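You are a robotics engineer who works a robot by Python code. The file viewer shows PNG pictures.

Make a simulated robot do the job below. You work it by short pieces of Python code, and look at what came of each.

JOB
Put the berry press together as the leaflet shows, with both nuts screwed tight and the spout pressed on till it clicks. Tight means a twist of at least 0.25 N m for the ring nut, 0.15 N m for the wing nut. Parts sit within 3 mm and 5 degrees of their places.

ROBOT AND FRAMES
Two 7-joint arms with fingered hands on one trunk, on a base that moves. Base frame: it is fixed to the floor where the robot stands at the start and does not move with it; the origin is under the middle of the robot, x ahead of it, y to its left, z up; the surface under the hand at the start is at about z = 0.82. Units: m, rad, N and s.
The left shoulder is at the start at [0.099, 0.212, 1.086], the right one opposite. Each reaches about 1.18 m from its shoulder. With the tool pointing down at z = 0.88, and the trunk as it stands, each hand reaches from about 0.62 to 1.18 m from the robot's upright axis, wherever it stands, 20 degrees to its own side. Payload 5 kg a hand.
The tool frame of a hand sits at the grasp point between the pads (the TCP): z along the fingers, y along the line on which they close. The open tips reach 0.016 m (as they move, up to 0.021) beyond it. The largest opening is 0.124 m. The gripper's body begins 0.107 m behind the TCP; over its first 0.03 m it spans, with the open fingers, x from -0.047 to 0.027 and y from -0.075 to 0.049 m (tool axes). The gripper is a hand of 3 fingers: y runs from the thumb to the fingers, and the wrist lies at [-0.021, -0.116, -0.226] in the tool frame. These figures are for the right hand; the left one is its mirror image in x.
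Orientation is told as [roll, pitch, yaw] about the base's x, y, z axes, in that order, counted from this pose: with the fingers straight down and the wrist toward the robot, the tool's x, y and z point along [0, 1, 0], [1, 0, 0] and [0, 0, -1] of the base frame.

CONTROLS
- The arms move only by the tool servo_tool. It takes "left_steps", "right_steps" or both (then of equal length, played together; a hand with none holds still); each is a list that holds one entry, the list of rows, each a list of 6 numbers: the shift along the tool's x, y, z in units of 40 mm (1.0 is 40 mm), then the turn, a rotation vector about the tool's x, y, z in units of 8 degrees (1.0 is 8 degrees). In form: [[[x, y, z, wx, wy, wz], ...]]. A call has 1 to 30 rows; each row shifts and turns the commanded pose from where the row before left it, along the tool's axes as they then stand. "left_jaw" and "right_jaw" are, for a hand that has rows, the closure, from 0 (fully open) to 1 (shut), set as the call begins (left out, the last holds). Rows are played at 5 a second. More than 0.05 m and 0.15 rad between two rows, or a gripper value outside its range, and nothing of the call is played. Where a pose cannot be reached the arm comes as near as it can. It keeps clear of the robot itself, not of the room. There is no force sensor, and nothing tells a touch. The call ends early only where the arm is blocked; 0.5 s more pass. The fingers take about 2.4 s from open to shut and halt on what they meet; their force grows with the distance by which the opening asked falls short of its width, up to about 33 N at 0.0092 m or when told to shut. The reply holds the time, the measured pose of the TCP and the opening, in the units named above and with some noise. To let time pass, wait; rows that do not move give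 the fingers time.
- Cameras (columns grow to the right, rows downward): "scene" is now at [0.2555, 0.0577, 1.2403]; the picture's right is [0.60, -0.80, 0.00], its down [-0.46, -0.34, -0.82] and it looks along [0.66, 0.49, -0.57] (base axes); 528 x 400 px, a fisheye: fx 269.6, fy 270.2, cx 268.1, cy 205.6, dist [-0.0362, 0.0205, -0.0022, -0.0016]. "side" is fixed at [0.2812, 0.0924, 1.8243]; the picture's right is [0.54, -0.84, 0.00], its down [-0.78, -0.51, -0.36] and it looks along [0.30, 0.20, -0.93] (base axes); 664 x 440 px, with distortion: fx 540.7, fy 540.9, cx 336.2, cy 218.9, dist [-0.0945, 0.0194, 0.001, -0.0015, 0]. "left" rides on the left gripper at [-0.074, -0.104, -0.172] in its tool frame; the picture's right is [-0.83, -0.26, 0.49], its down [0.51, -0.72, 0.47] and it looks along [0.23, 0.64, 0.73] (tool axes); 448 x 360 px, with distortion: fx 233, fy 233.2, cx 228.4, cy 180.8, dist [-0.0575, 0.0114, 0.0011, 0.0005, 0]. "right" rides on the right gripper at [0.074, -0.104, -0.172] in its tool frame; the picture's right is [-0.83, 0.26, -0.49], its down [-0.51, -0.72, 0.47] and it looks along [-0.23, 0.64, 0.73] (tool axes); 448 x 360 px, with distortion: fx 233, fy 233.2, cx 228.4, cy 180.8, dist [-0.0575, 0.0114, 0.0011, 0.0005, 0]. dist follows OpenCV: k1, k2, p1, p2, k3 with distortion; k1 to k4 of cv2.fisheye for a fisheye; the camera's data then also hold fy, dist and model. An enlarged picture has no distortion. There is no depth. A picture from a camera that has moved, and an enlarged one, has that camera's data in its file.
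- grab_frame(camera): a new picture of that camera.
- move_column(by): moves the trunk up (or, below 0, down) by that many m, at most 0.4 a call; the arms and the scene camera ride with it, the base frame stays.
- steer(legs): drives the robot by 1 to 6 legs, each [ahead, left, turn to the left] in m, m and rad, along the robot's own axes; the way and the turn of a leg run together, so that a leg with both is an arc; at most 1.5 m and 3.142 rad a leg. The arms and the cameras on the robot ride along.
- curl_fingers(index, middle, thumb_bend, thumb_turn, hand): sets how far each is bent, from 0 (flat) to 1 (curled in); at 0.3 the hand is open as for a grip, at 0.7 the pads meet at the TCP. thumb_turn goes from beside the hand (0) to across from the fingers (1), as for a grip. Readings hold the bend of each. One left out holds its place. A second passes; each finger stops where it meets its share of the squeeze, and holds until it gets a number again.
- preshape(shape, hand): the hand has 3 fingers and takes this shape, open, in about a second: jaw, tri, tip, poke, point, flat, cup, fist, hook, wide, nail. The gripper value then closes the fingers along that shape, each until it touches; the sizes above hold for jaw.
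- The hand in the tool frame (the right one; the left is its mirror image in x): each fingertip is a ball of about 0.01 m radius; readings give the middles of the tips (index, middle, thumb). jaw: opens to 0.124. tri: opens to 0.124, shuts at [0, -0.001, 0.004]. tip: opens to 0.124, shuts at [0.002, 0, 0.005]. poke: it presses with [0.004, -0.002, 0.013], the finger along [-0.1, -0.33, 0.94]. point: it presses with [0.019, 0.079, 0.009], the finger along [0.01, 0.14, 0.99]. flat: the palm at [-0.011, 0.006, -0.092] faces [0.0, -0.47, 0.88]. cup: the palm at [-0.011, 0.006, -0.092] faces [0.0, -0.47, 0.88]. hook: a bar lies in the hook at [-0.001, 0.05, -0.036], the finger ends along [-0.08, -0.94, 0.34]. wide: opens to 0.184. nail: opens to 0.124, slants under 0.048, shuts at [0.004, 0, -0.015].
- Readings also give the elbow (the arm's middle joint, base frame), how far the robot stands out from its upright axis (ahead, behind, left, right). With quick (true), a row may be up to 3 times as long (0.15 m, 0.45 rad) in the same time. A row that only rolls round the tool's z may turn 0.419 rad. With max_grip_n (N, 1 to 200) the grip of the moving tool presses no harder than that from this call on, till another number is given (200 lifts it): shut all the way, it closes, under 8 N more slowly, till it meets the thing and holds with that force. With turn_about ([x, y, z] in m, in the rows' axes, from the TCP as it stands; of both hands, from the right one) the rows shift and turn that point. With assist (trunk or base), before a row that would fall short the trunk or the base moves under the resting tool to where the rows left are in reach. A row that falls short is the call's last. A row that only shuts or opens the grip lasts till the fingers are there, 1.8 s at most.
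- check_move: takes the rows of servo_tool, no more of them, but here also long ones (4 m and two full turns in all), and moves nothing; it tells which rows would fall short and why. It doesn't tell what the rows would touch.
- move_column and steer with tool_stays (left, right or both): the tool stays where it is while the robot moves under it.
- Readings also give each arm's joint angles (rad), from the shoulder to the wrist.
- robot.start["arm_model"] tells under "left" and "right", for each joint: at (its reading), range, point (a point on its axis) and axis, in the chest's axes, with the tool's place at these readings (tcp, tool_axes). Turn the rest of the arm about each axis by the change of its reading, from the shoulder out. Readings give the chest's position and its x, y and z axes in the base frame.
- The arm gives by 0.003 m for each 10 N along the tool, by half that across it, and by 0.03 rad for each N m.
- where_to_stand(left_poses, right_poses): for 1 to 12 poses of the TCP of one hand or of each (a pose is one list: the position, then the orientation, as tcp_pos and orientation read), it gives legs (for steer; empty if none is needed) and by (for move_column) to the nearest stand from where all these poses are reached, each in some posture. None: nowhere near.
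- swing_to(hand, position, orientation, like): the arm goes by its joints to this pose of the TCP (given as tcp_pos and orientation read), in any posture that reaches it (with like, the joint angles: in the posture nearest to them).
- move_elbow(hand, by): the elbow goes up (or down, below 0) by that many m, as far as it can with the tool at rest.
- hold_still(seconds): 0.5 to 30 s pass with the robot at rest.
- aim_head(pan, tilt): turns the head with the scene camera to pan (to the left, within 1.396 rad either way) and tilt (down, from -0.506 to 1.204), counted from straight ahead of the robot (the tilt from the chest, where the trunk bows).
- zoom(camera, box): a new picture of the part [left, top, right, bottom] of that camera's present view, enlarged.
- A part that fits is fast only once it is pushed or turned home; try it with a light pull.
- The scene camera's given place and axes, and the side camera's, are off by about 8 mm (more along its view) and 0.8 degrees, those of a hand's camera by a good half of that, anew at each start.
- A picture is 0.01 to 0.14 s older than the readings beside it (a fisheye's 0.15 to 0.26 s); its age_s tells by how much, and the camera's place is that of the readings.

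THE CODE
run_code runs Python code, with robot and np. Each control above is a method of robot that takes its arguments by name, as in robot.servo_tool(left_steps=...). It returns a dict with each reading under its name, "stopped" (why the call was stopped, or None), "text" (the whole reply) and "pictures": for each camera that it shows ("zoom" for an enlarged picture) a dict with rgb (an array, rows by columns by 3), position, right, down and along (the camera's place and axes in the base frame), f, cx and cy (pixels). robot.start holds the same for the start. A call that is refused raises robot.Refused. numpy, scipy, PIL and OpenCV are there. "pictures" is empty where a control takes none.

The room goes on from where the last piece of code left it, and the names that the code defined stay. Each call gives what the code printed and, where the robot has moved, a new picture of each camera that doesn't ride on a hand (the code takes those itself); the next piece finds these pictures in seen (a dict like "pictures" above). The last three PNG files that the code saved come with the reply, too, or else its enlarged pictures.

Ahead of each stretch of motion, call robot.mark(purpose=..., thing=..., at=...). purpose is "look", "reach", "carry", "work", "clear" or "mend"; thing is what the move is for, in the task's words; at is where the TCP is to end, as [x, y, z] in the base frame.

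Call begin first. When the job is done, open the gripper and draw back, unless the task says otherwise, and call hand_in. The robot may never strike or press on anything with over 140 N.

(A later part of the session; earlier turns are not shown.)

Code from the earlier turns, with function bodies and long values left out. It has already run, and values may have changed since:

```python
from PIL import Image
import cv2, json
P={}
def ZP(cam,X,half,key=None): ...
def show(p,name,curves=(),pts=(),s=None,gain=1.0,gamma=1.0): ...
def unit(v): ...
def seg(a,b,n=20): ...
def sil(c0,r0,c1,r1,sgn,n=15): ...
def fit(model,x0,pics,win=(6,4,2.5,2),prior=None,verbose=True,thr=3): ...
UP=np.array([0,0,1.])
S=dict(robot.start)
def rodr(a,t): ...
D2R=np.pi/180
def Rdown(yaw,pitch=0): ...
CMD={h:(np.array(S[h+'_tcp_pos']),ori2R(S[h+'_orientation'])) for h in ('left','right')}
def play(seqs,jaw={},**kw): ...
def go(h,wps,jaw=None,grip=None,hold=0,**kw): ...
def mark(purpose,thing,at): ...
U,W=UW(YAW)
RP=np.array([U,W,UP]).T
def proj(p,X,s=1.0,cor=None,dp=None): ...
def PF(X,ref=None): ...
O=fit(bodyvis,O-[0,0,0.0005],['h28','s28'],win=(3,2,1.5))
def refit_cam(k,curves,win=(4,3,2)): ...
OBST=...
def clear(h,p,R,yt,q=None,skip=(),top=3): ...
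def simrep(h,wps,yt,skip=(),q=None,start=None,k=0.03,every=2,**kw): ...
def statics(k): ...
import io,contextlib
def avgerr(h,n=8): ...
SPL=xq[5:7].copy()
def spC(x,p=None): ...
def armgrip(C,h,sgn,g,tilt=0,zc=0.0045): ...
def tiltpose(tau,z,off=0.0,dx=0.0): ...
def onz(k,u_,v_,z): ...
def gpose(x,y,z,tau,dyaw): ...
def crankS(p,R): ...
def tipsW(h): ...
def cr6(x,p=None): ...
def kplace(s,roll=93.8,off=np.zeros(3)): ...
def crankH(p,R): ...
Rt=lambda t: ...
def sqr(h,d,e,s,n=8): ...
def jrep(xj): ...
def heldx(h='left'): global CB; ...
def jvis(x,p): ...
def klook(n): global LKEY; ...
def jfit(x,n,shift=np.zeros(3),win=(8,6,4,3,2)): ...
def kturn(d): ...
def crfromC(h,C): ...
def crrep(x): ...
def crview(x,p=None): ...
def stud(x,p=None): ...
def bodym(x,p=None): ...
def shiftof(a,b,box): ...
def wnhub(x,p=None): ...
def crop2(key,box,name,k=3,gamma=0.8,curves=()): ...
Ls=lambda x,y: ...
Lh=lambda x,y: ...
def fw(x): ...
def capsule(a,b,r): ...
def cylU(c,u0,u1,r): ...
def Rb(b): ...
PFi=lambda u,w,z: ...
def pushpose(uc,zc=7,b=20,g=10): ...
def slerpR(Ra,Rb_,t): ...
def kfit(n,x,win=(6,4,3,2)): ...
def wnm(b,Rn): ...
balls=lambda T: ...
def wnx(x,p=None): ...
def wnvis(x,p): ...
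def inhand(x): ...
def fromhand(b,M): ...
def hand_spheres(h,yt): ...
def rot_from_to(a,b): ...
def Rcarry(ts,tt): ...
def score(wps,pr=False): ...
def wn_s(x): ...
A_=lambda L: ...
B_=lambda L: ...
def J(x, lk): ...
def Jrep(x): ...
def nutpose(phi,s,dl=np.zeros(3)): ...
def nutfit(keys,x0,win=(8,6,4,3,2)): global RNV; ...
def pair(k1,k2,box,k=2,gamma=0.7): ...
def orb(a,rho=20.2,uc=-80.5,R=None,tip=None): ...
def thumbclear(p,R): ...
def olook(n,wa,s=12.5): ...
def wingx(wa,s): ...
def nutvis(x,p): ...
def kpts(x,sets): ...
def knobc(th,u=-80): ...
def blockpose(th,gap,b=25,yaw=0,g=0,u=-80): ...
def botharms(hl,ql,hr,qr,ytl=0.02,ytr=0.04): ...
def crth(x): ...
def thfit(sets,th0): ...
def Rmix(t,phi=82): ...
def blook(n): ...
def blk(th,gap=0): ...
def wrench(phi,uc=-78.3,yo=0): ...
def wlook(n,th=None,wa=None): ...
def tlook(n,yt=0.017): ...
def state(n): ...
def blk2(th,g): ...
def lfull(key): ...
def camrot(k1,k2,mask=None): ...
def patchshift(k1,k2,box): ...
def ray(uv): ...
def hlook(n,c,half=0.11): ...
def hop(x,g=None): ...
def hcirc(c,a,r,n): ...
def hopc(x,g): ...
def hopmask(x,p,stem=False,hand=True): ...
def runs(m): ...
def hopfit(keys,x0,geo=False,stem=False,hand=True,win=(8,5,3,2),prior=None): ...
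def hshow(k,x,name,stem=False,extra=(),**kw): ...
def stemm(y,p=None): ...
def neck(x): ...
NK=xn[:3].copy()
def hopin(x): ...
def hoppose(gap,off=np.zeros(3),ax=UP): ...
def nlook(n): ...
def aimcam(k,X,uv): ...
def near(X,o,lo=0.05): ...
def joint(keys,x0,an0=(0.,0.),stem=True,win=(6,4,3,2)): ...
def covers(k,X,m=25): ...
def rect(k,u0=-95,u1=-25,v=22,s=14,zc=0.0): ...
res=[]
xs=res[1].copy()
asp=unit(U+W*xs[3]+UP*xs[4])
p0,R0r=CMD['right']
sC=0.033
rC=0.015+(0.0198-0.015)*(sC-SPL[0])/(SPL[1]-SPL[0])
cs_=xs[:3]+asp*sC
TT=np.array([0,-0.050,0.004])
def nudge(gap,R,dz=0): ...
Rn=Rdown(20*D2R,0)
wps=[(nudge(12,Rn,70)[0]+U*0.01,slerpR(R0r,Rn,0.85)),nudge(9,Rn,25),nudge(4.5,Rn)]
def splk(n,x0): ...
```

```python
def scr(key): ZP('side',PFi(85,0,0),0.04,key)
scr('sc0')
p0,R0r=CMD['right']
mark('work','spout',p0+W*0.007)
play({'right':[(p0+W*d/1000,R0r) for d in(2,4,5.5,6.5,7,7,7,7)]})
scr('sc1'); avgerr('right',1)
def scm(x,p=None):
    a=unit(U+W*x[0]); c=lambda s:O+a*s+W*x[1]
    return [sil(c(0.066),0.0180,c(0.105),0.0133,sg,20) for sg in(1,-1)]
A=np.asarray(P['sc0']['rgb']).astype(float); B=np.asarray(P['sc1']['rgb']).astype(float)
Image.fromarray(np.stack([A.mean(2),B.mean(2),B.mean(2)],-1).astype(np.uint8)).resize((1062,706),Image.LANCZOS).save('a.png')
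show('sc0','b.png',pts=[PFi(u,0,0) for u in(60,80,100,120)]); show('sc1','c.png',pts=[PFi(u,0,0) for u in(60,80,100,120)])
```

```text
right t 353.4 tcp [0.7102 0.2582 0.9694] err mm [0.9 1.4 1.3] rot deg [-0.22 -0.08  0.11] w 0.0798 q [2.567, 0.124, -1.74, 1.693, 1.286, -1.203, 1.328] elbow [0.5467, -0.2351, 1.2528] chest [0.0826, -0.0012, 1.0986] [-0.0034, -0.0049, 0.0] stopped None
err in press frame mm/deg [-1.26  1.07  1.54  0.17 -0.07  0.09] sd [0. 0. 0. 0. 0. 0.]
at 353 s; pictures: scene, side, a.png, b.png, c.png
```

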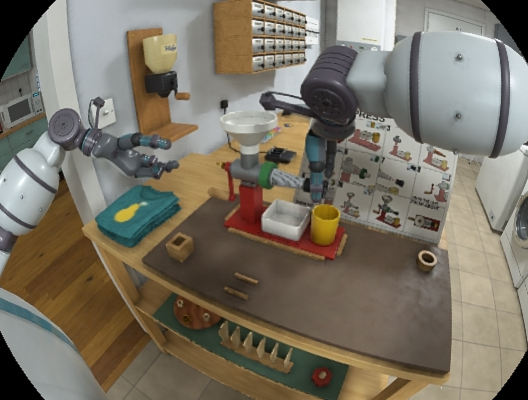

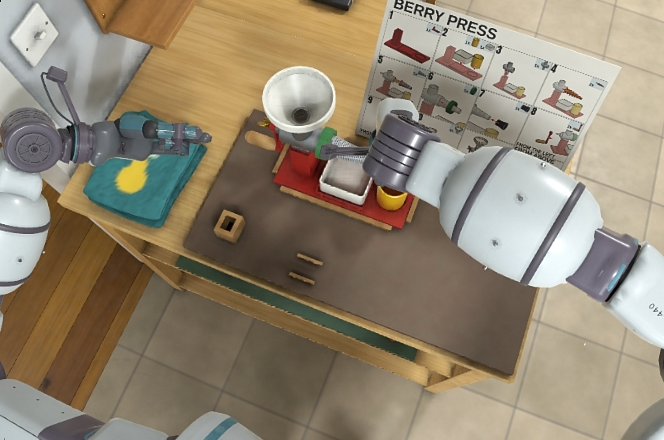

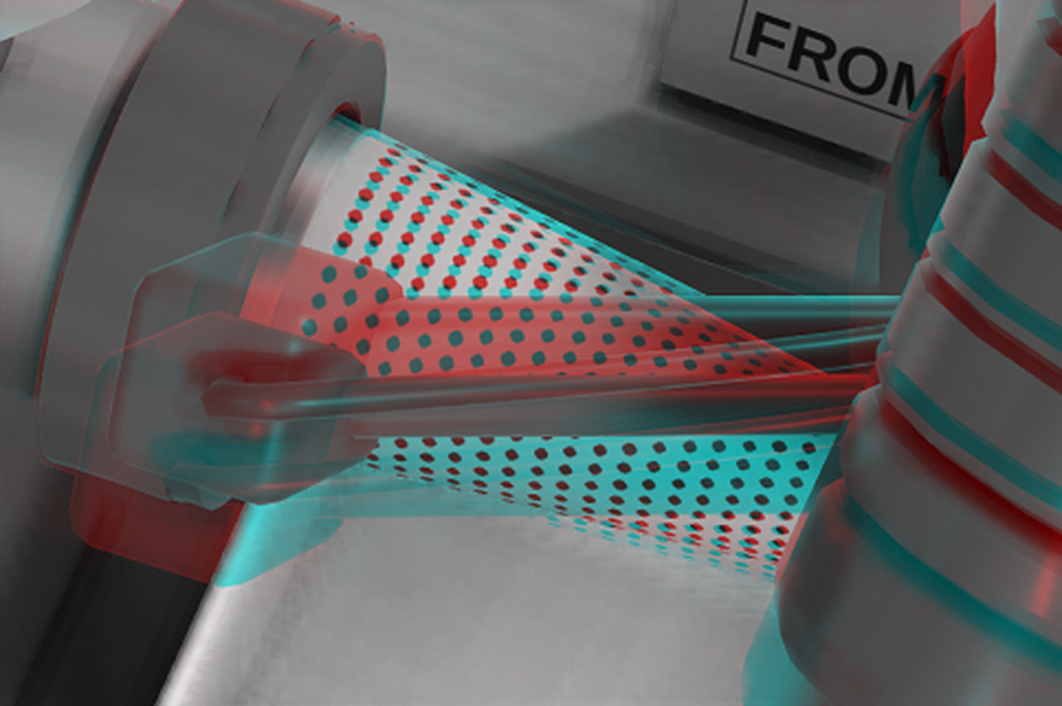

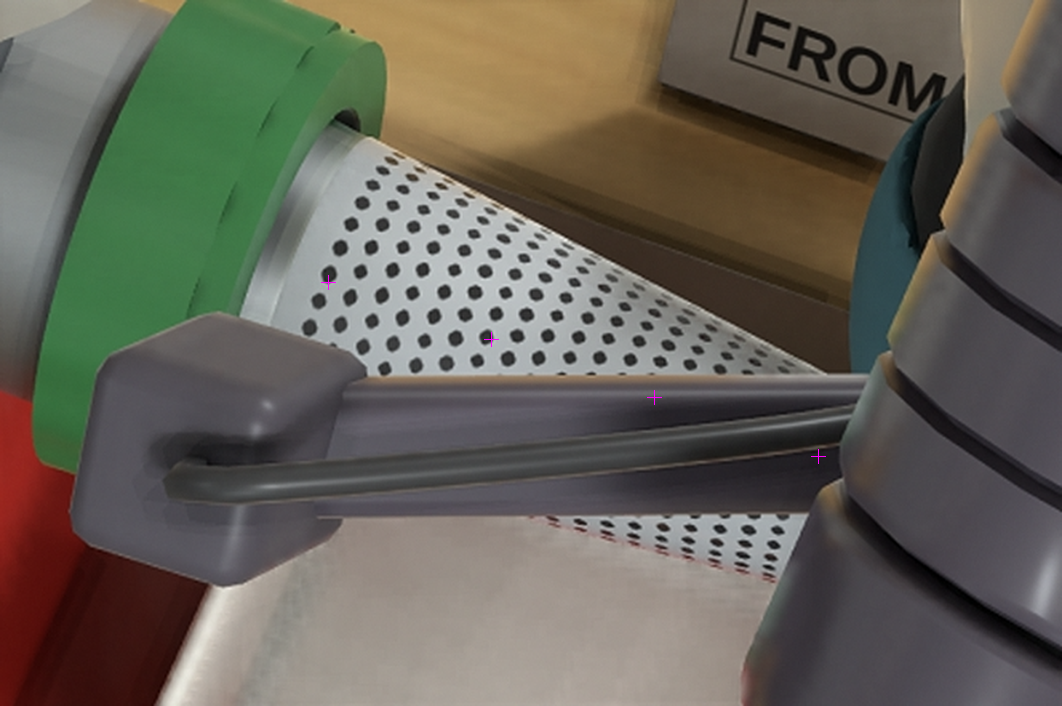

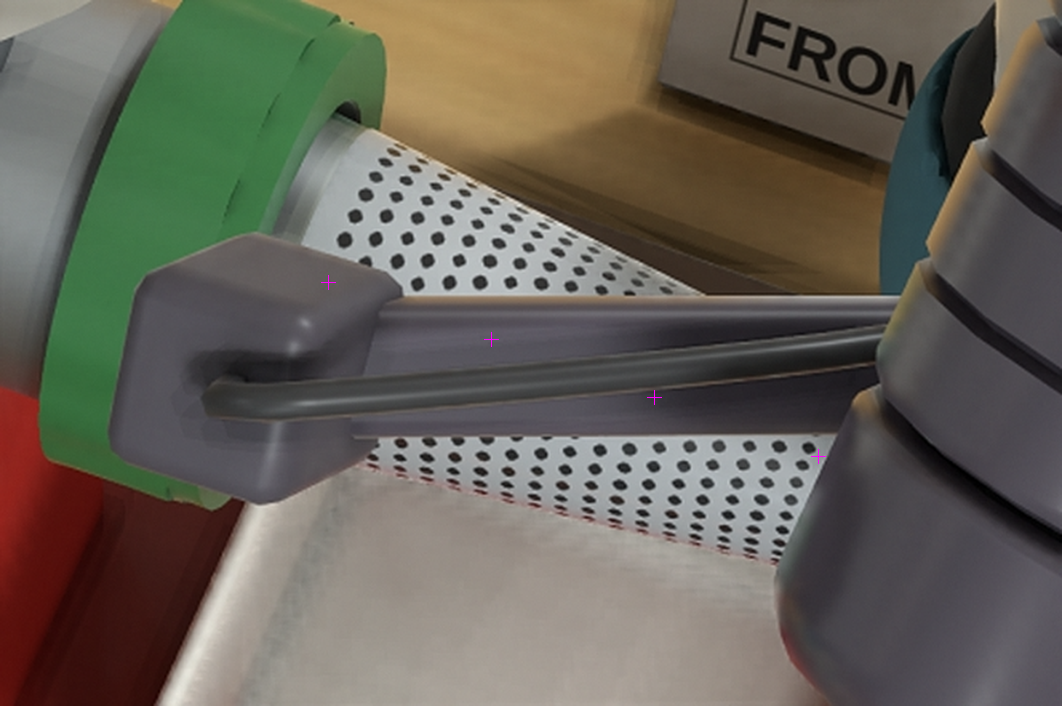

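```python
p0,R0r=CMD['right']; Rq=Rdown(40*D2R,0)
wps=[(p0-W*0.009,R0r),(p0-W*0.012+UP*0.05+U*0.01,R0r),(PFi(270,-30,105),Rq)]
q=simrep('right',wps,0.055,every=1,blend=0.008)
mark('clear','spout',wps[-1][0])
go('right',wps,jaw=0.33,blend=0.008,hold=3)
ZP('side',O+U*0.15,0.045,'s172'); ZP('scene',O+U*0.15,0.05,'h172'); ZP('scene',O+U*0.05,0.075,'h172b')
with contextlib.redirect_stdout(io.StringIO()): refit_cam('h172b',statics(0)[5:])
x=fit(spC,np.r_[PFi(129.3,0.2,-2),-0.007,-0.004,0.015],['s172','h172'],win=(8,5,3,2),prior=[.003]*3+[.03,.03,.0002],thr=2); print('spout back centre',PF(x[:3]),np.round(x[3:5]/D2R,2))
ZP('scene',PFi(50,0,0),0.19,'fin_h'); ZP('left',PFi(-55,0,0),0.06,'fin_l')
show('s172','a.png',spC(x,P['s172']),gamma=0.6); show('fin_h','b.png',gamma=0.85); show('fin_l','c.png',gamma=0.7)
```

```text
0 [156.7   9.7  12.3] e0.000 m0.40 elb [ 0.55 -0.24  1.26] [(13, 'spoutf', 'thumb3'), (29, 'screen', 'thumb3')]
1 [162.4   8.   41.2] e0.000 m0.38 elb [ 0.54 -0.25  1.27] [(27, 'spoutf', 'thumb3'), (44, 'screen', 'thumb3')]
2 [186.5  -0.4  61.9] e0.000 m0.37 elb [ 0.53 -0.28  1.28] [(46, 'spoutf', 'idx2'), (59, 'screen', 'idx2')]
3 [215.5 -10.7  76.8] e0.000 m0.37 elb [ 0.53 -0.32  1.27] [(54, 'spoutf', 'idx2'), (75, 'screen', 'idx2')]
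4 [239.9 -19.4  89.5] e0.000 m0.38 elb [ 0.52 -0.35  1.27] [(68, 'spoutf', 'idx2'), (93, 'screen', 'idx2')]
5 [258.1 -25.8  98.8] e0.000 m0.38 elb [ 0.52 -0.37  1.26] [(82, 'spoutf', 'idx2'), (109, 'screen', 'idx2')]
6 [270. -30. 105.] e0.000 m0.39 elb [ 0.51 -0.39  1.26] [(92, 'spoutf', 'idx2'), (118, 'hopper', 'idx1')]
right t 355.6 tcp [0.6841 0.1368 1.0755] err mm [1.6 3.  2.8] rot deg [-0.21 -0.1  -0.01] w 0.1242 q [2.628, 0.44, -1.599, 1.852, 1.532, -1.141, 0.808] elbow [0.5056, -0.3829, 1.2694] chest [0.0833, -0.0006, 1.0966] [-0.0034, -0.0049, 0.0] stopped None
fit [ 0.6855  0.2777  0.9656 -0.011  -0.0036  0.015 ] med res 0.29 n 174
spout back centre [129.3  -0.   -2.1] [-0.63 -0.2 ]
at 356 s; pictures: scene, side, a.png, b.png, c.png
```

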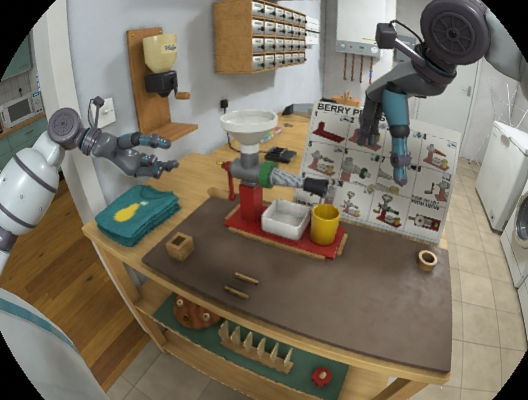

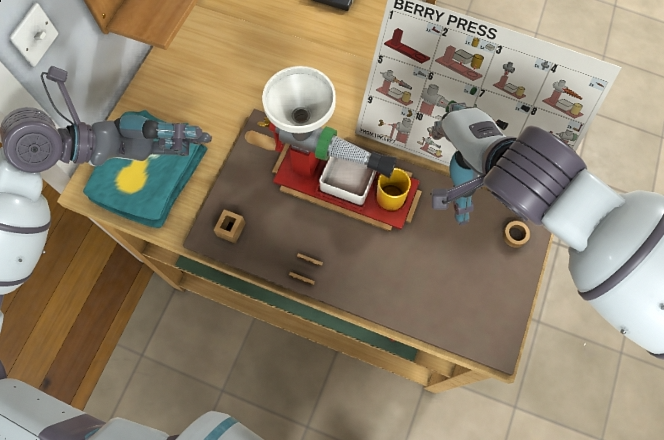

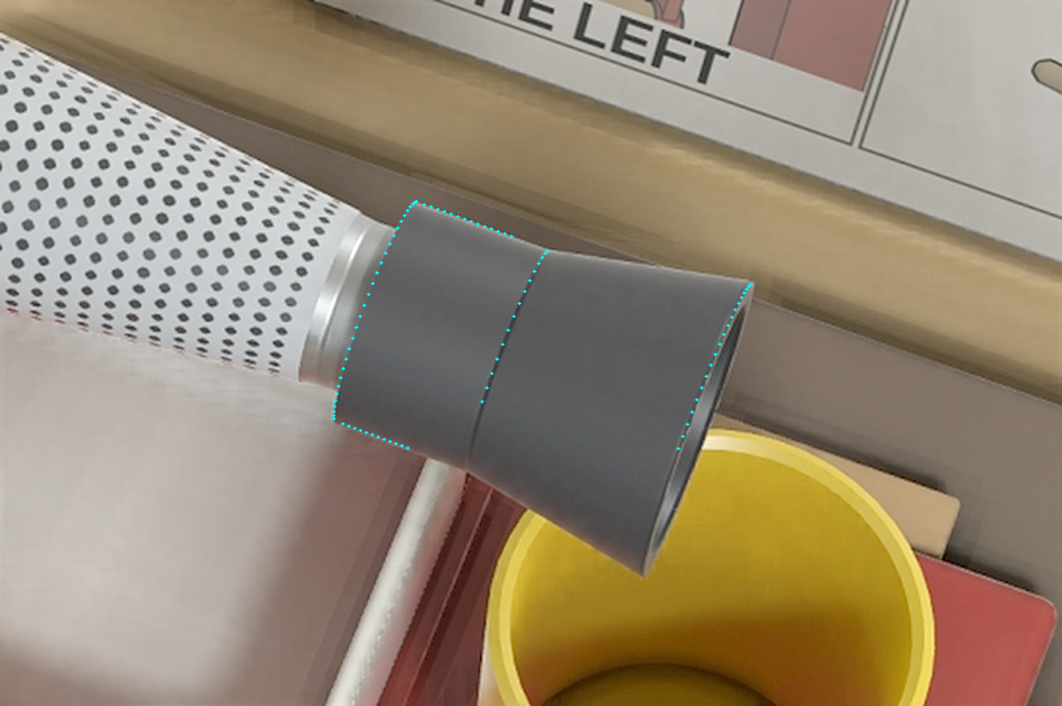

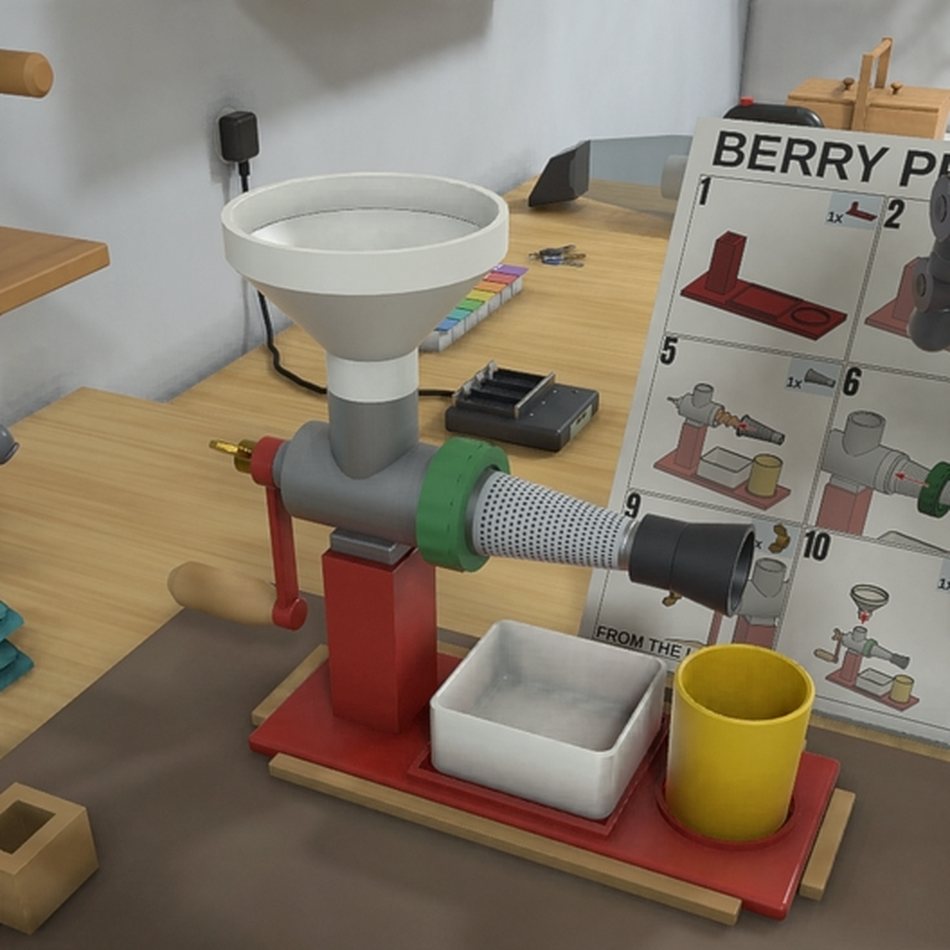

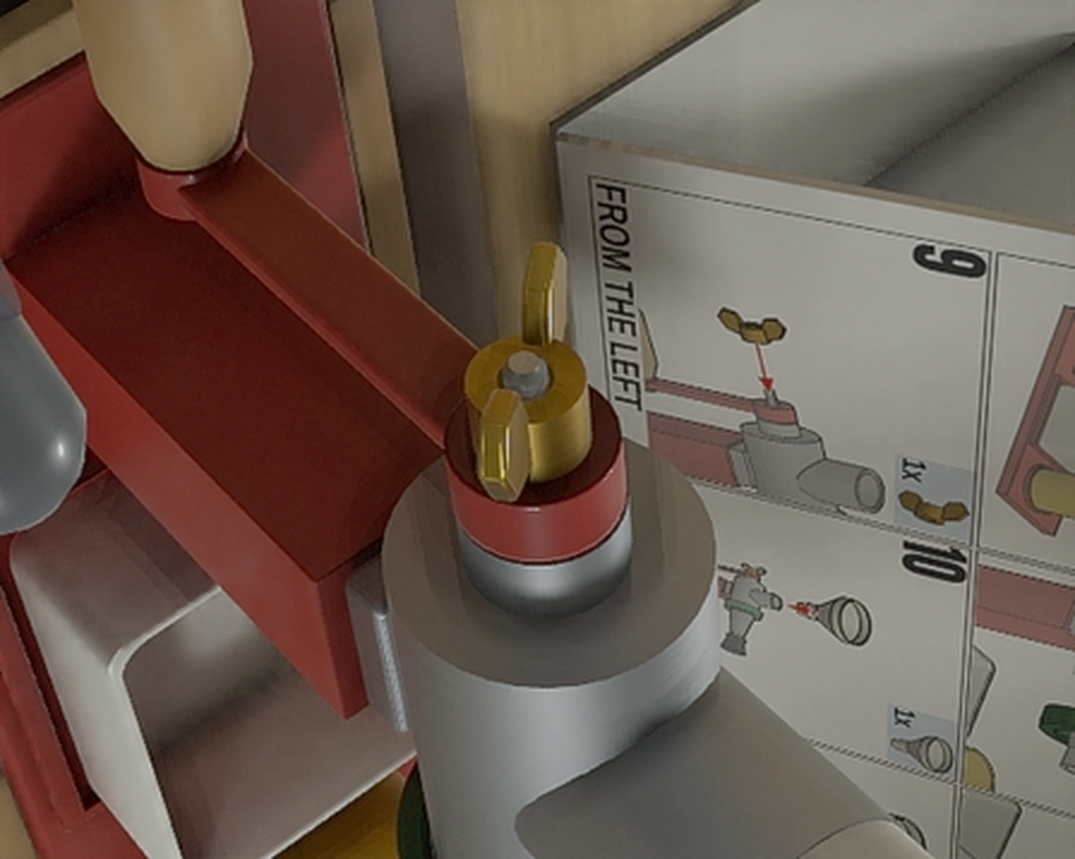

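```python
ZP('side',PFi(135,0,-105),0.075,'fin_bs'); ZP('scene',PFi(135,0,-100),0.11,'fin_bh'); ZP('right',PFi(135,0,-105),0.11,'fin_br')
cupm=lambda x:[hcirc(np.array(x[:3]),UP,x[3],72)]
best=[]
for z0 in(-58,-52,-46):
    xc=fit(cupm,np.r_[PFi(182,0,z0),0.029],['fin_bs','fin_bh'],win=(10,6,3,2)); print('cup rim',PF(xc[:3]),xc[3])
show('fin_bs','a.png',gamma=0.8); show('fin_bh','b.png',gamma=0.8); show('fin_br','c.png',gamma=0.8)
```

```text
fit [0.6957 0.2273 0.911  0.0286] med res 0.41 n 127
cup rim [180.7   0.5 -56.7] 0.02855080159975306
fit [0.6957 0.2274 0.911  0.0286] med res 0.44 n 127
cup rim [180.6   0.6 -56.7] 0.028617132397300984
fit [0.6906 0.2251 0.9254 0.0293] med res 0.69 n 70
cup rim [181.9  -4.9 -42.3] 0.02933190842608149
at 356 s; pictures: a.png, b.png, c.png
```

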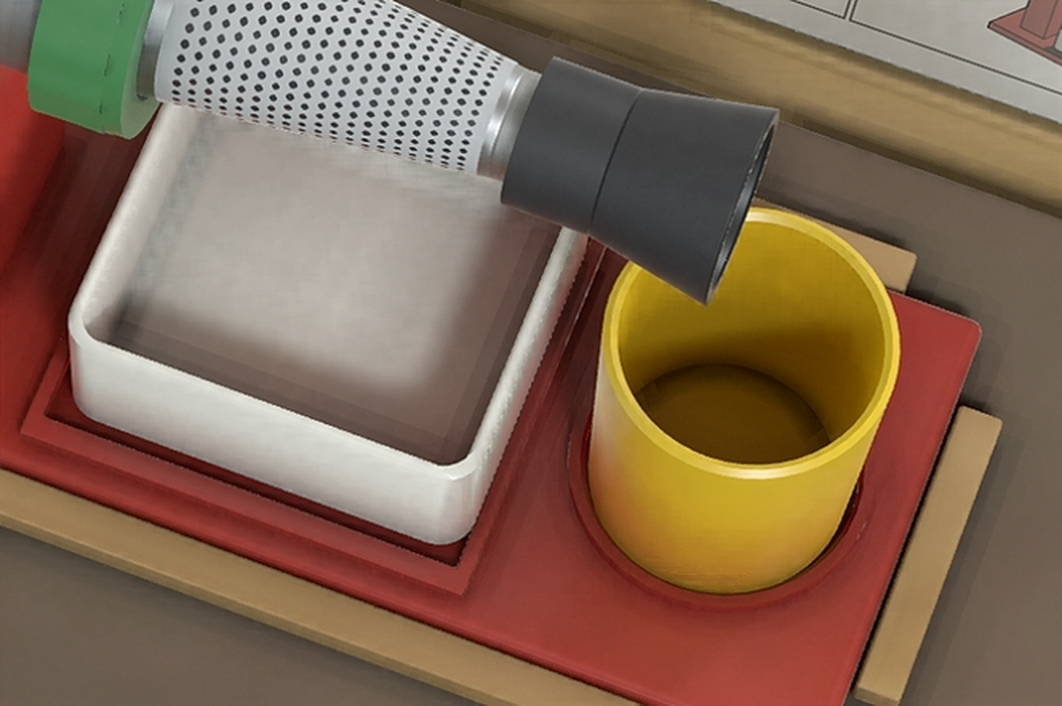

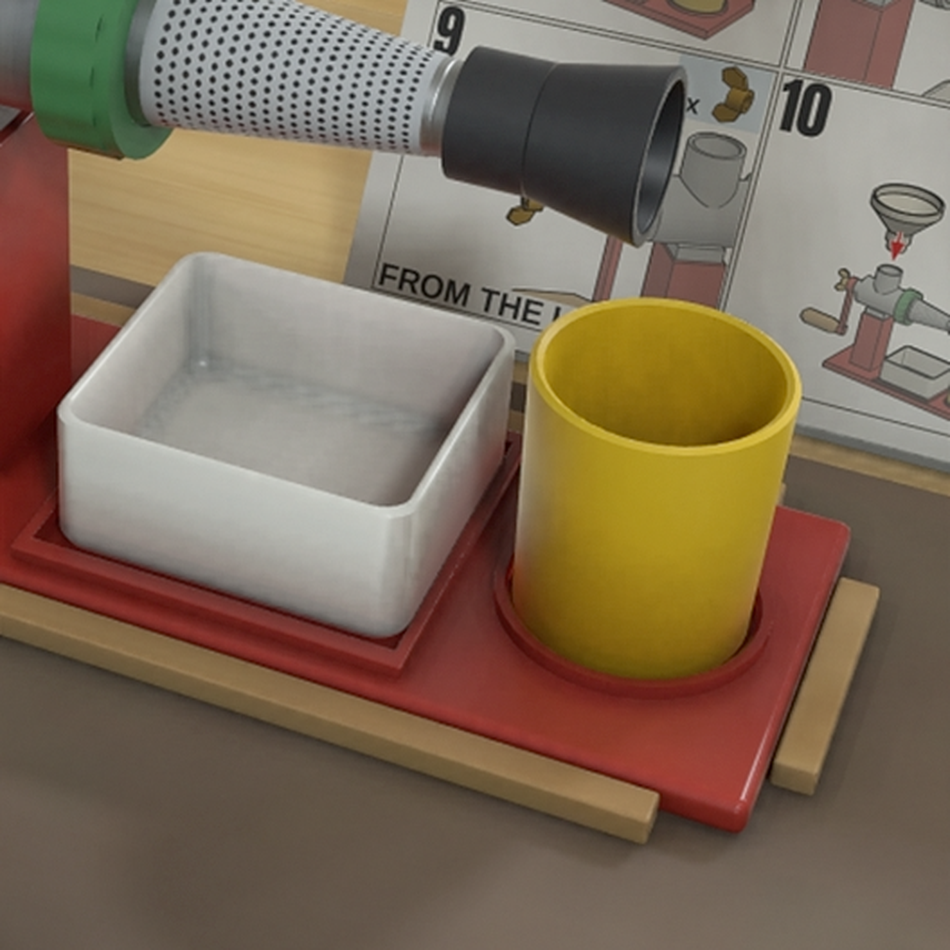

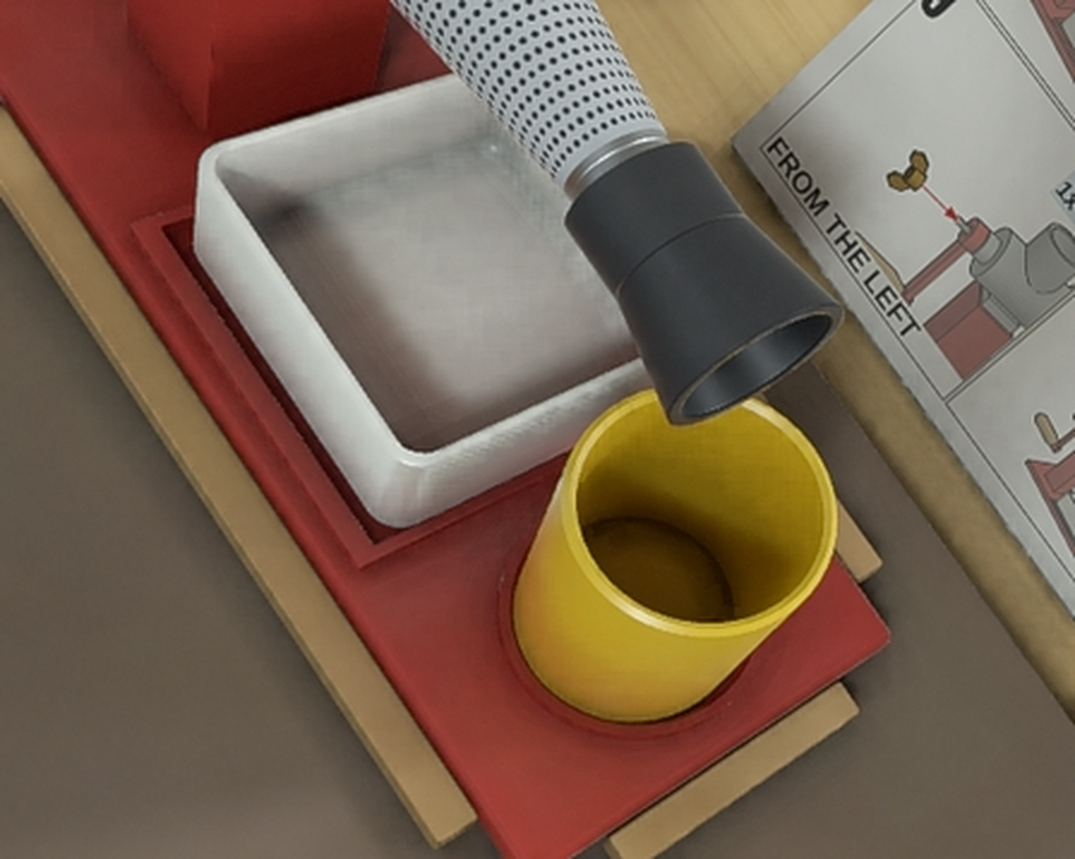

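```python
def bowlm(x,p=None):
    c=O+RP@np.array(x[:3]); e1=rodr(UP,x[3])@U; e2=np.cross(UP,e1); a,b=x[4],x[5]; t=x[6]; L=lambda s,r:c+e1*s+e2*r; k=0.008
    if p['cam']=='scene': return [seg(L(-a+k,b),L(a-k,b),30),seg(L(-a,-b+k),L(-a,b-k),30),seg(L(-a+k,-b+t),L(a-k,-b+t),30),seg(L(a-t,-b+k),L(a-t,b-k),30)]
    return [seg(L(-a,-b+k),L(-a,0.005),20),seg(L(-a+k,-b+t),L(a-k,-b+t),30),seg(L(a-t,-b+k),L(a-t,0.005),20)]
for w0,z0 in((0,-88),(2,-88),(0,-86)):
    xb=fit(bowlm,np.array([0.0884,w0/1000,z0/1000,0,0.044,0.040,0.003]),['fin_bs','fin_bh'],win=(10,6,4,2),prior=[.003]*3+[.03,.003,.003,.0004],verbose=False); print(np.round(xb*1000,1),'yaw',xb[3]/D2R)
def tray(x,p=None):
    L=lambda u,w:PFi(u,w,-122)
    return [seg(L(37.6,-49.1),L(139.3,-48.9),40),seg(L(139.3,-48.9),L(139,48.2),40),seg(L(37.6,-49.1),L(37.6,48.2),40)]
show('fin_bs','a.png',bowlm(xb,P['fin_bs'])+tray(0),gamma=0.8); show('fin_bh','b.png',bowlm(xb,P['fin_bh'])+tray(0),gamma=0.8)
```

```text
[ 90.    1.4 -86.9   2.   46.3  42.2   3. ] yaw 0.11540883306404502
[ 90.    1.5 -86.9   2.3  46.3  42.2   3. ] yaw 0.1304257427793767
[ 90.    1.4 -86.9   2.2  46.3  42.2   3. ] yaw 0.12329071374994956
at 356 s; pictures: a.png, b.png
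```

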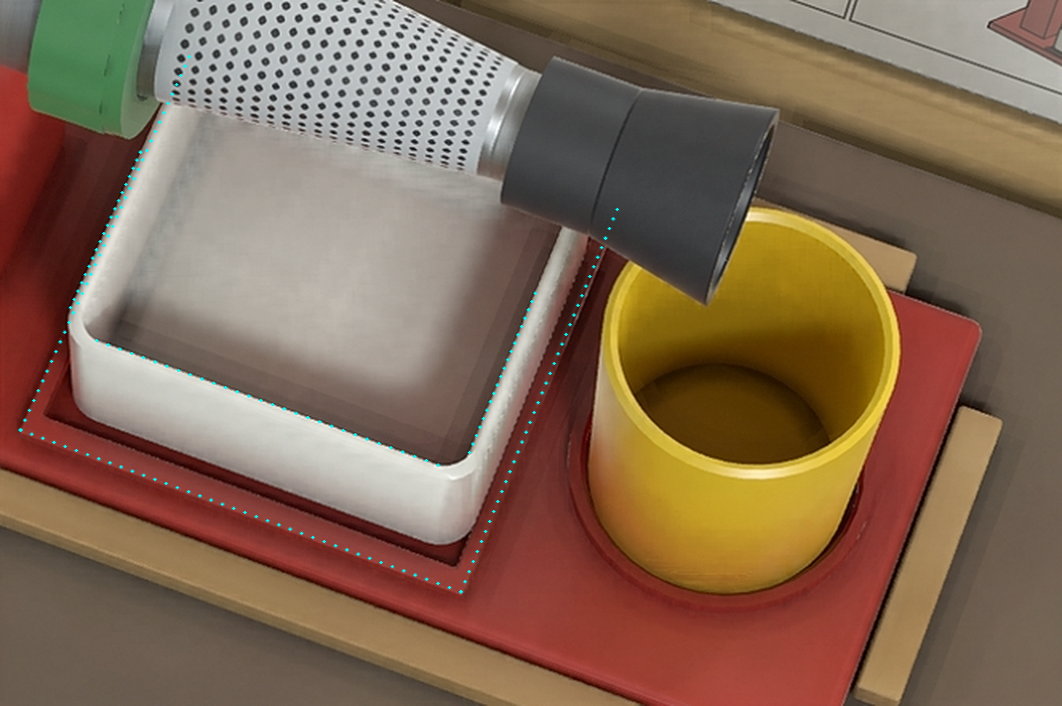

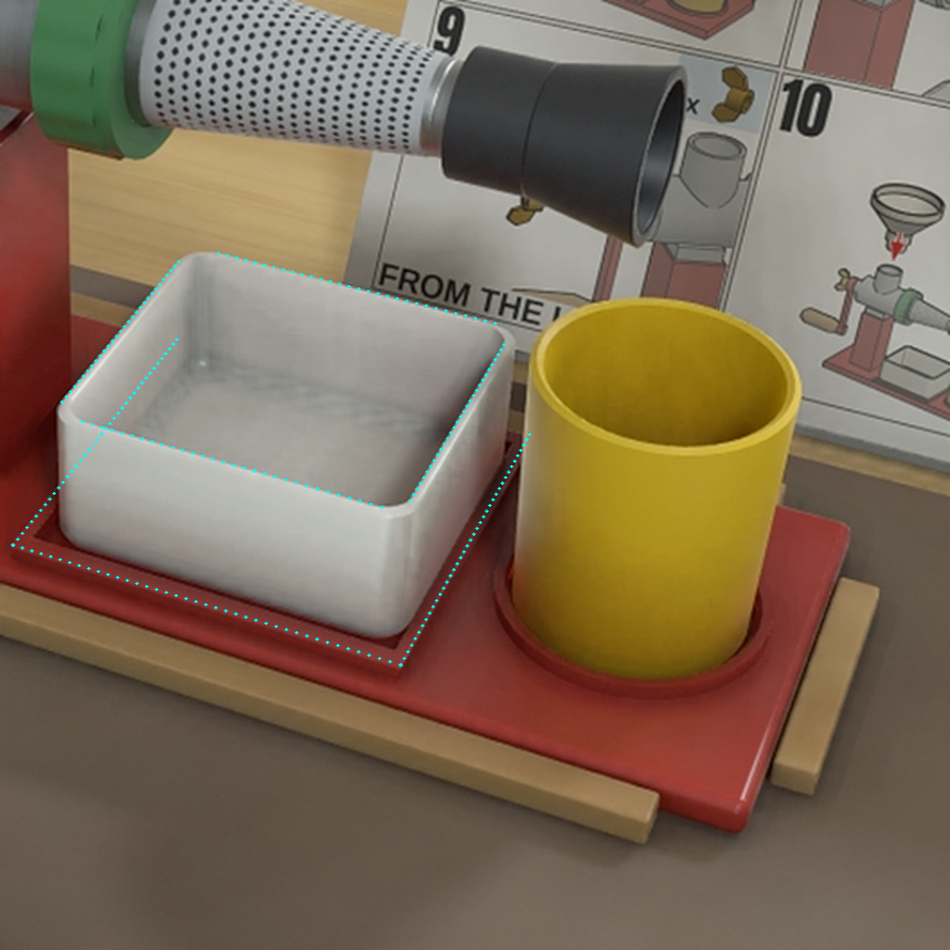

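```python
early=['s1','s2','s3','h1','h2','h3','sl','hl','hr','s4','h4','s5','h5','s6','h6','s7','h7','s8','h8','s9','h9','s10','h10','h11','s11','h12','h13','s13','r1','r2','r3','r4','r5']
print([(k,round(P[k]['f']),covers(k,PFi(88,0,-122)),covers(k,PFi(182,0,-122))) for k in early if covers(k,PFi(88,0,-122)) or covers(k,PFi(182,0,-122))])
def topview(k,z,u0=25,u1=230,w=62,s=5.5):
    p=P[k]; uu,vv=np.meshgrid(np.arange(int(u0*s),int(u1*s))/s,np.arange(int(-w*s),int(w*s))/s); X=O+uu[...,None]*U/1000-vv[...,None]*W/1000+UP*z/1000
    uv=proj(p,X).astype(np.float32); a=cv2.remap(np.asarray(p['rgb']),uv[...,0],uv[...,1],cv2.INTER_CUBIC); a=((a/255.)**0.65*255).astype(np.uint8).copy()
    for u in range(30,u1,10):
        x=int((u-u0)*s); cv2.line(a,(x,0),(x,12),(0,255,255),1); cv2.putText(a,str(u),(x-12,26),0,0.4,(0,255,255),1)
    for v in range(-60,61,10):
        y=int((w-v)*s); cv2.line(a,(0,y),(12,y),(0,255,255),1); cv2.putText(a,str(v),(14,y+4),0,0.4,(0,255,255),1)
    return a
k0=[k for k in early if P[k]['cam']=='side' and covers(k,PFi(88,0,-122)) and covers(k,PFi(182,0,-122))][0]; print(k0)
Image.fromarray(topview(k0,-122)).save('a.png'); Image.fromarray(topview('fin_bs',-122)).save('b.png')
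```

```text
[('s1', 1966, np.True_, np.False_), ('s3', 1369, np.False_, np.True_), ('h2', 840, np.True_, np.True_), ('h4', 571, np.False_, np.True_), ('s5', 2305, np.False_, np.True_), ('h5', 1065, np.False_, np.True_), ('h8', 887, np.True_, np.False_), ('h13', 492, np.False_, np.True_), ('r3', 354, np.True_, np.True_), ('r4', 363, np.True_, np.True_), ('r5', 453, np.False_, np.True_)]
Traceback (most recent call last):
  File "code302", line 11, in <module>
    k0=[k for k in early if P[k]['cam']=='side' and covers(k,PFi(88,0,-122)) and covers(k,PFi(182,0,-122))][0]; print(k0)
       ~~~~~~~~~~~~~~~~~~~~~~~~~~~~~~~~~~~~~~~~~~~~~~~~~~~~~~~~~~~~~~~~~~~~~~~~~~~~~~~~~~~~~~~~~~~~~~~~~~~~^^^
IndexError: list index out of range
at 356 s; pictures: none, as the robot has not moved
```

```python
A1=topview('s1',-122); A2=topview('s3',-122); A1[:,640:]=A2[:,640:]
Image.fromarray(A1).save('a.png'); Image.fromarray(topview('fin_bs',-122)).save('b.png'); Image.fromarray(topview('h2',-122)).save('c.png')
```

```text
at 356 s; pictures: a.png, b.png, c.png
```

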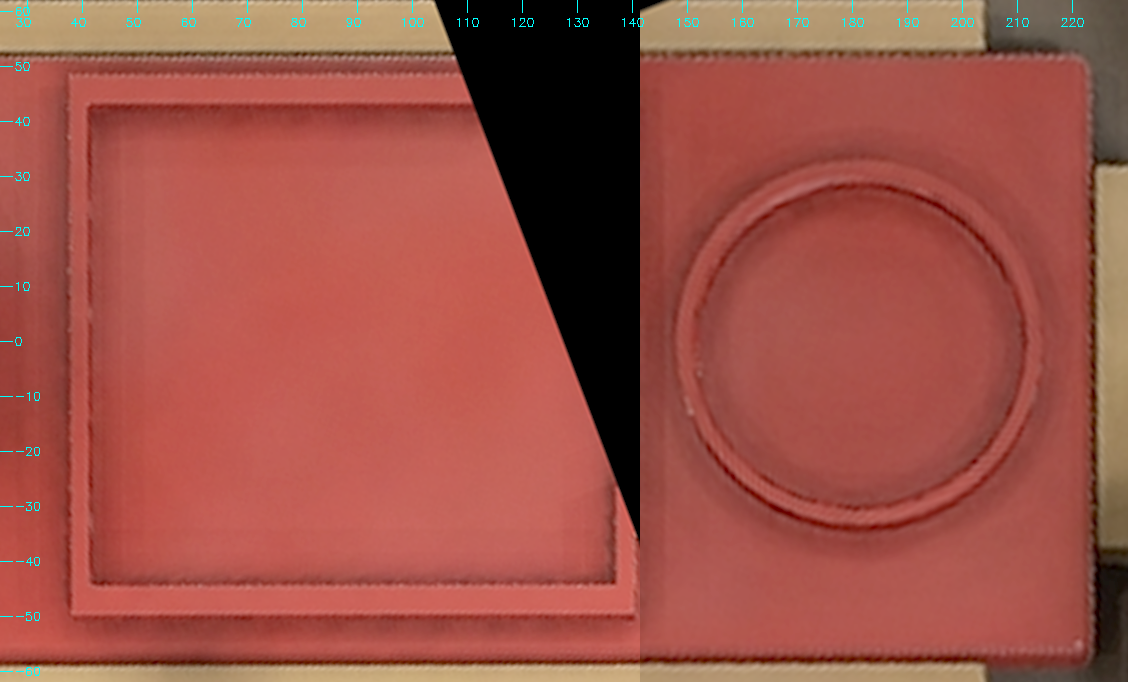

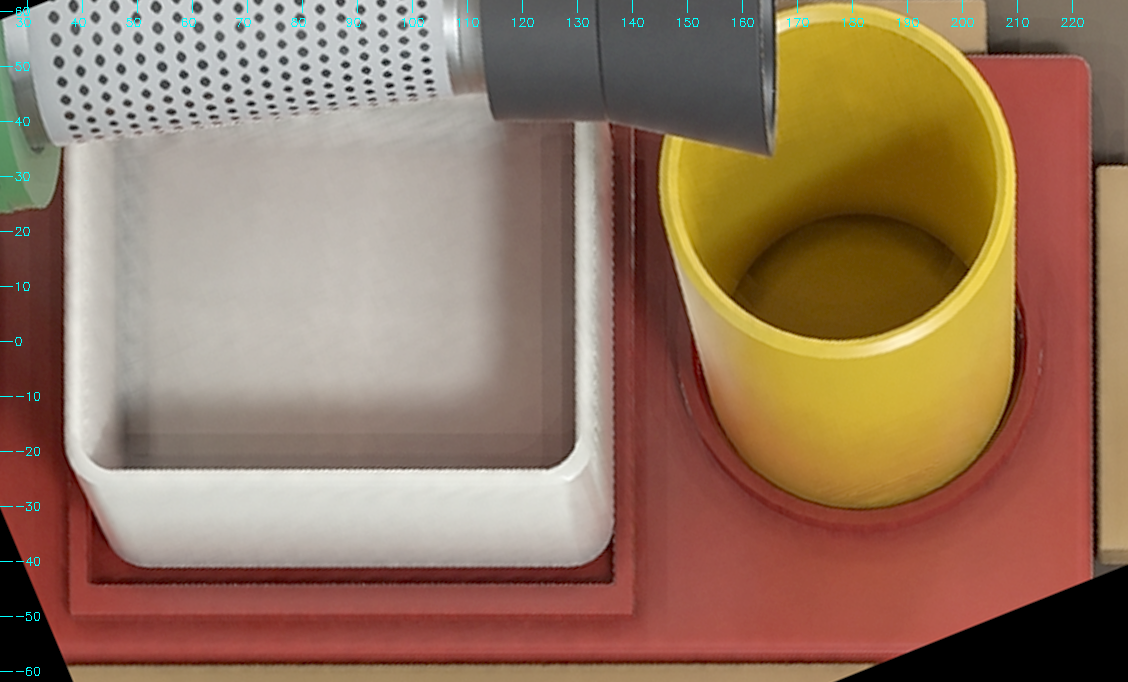

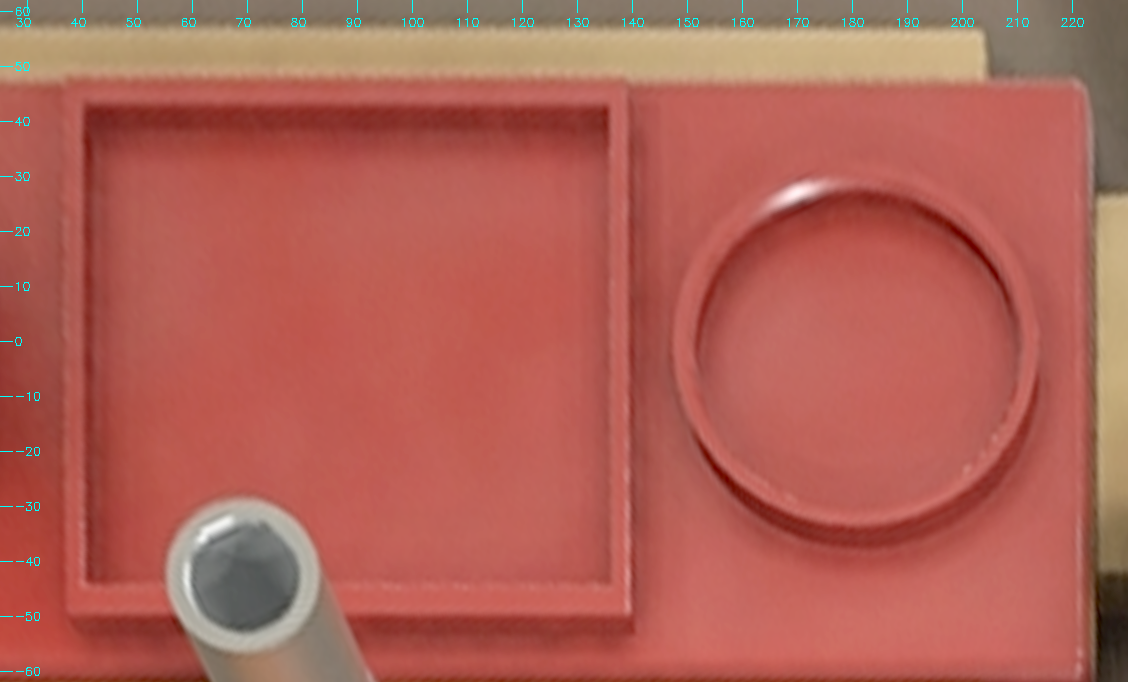

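Request:
hand_in()

```text
Handed in.
```

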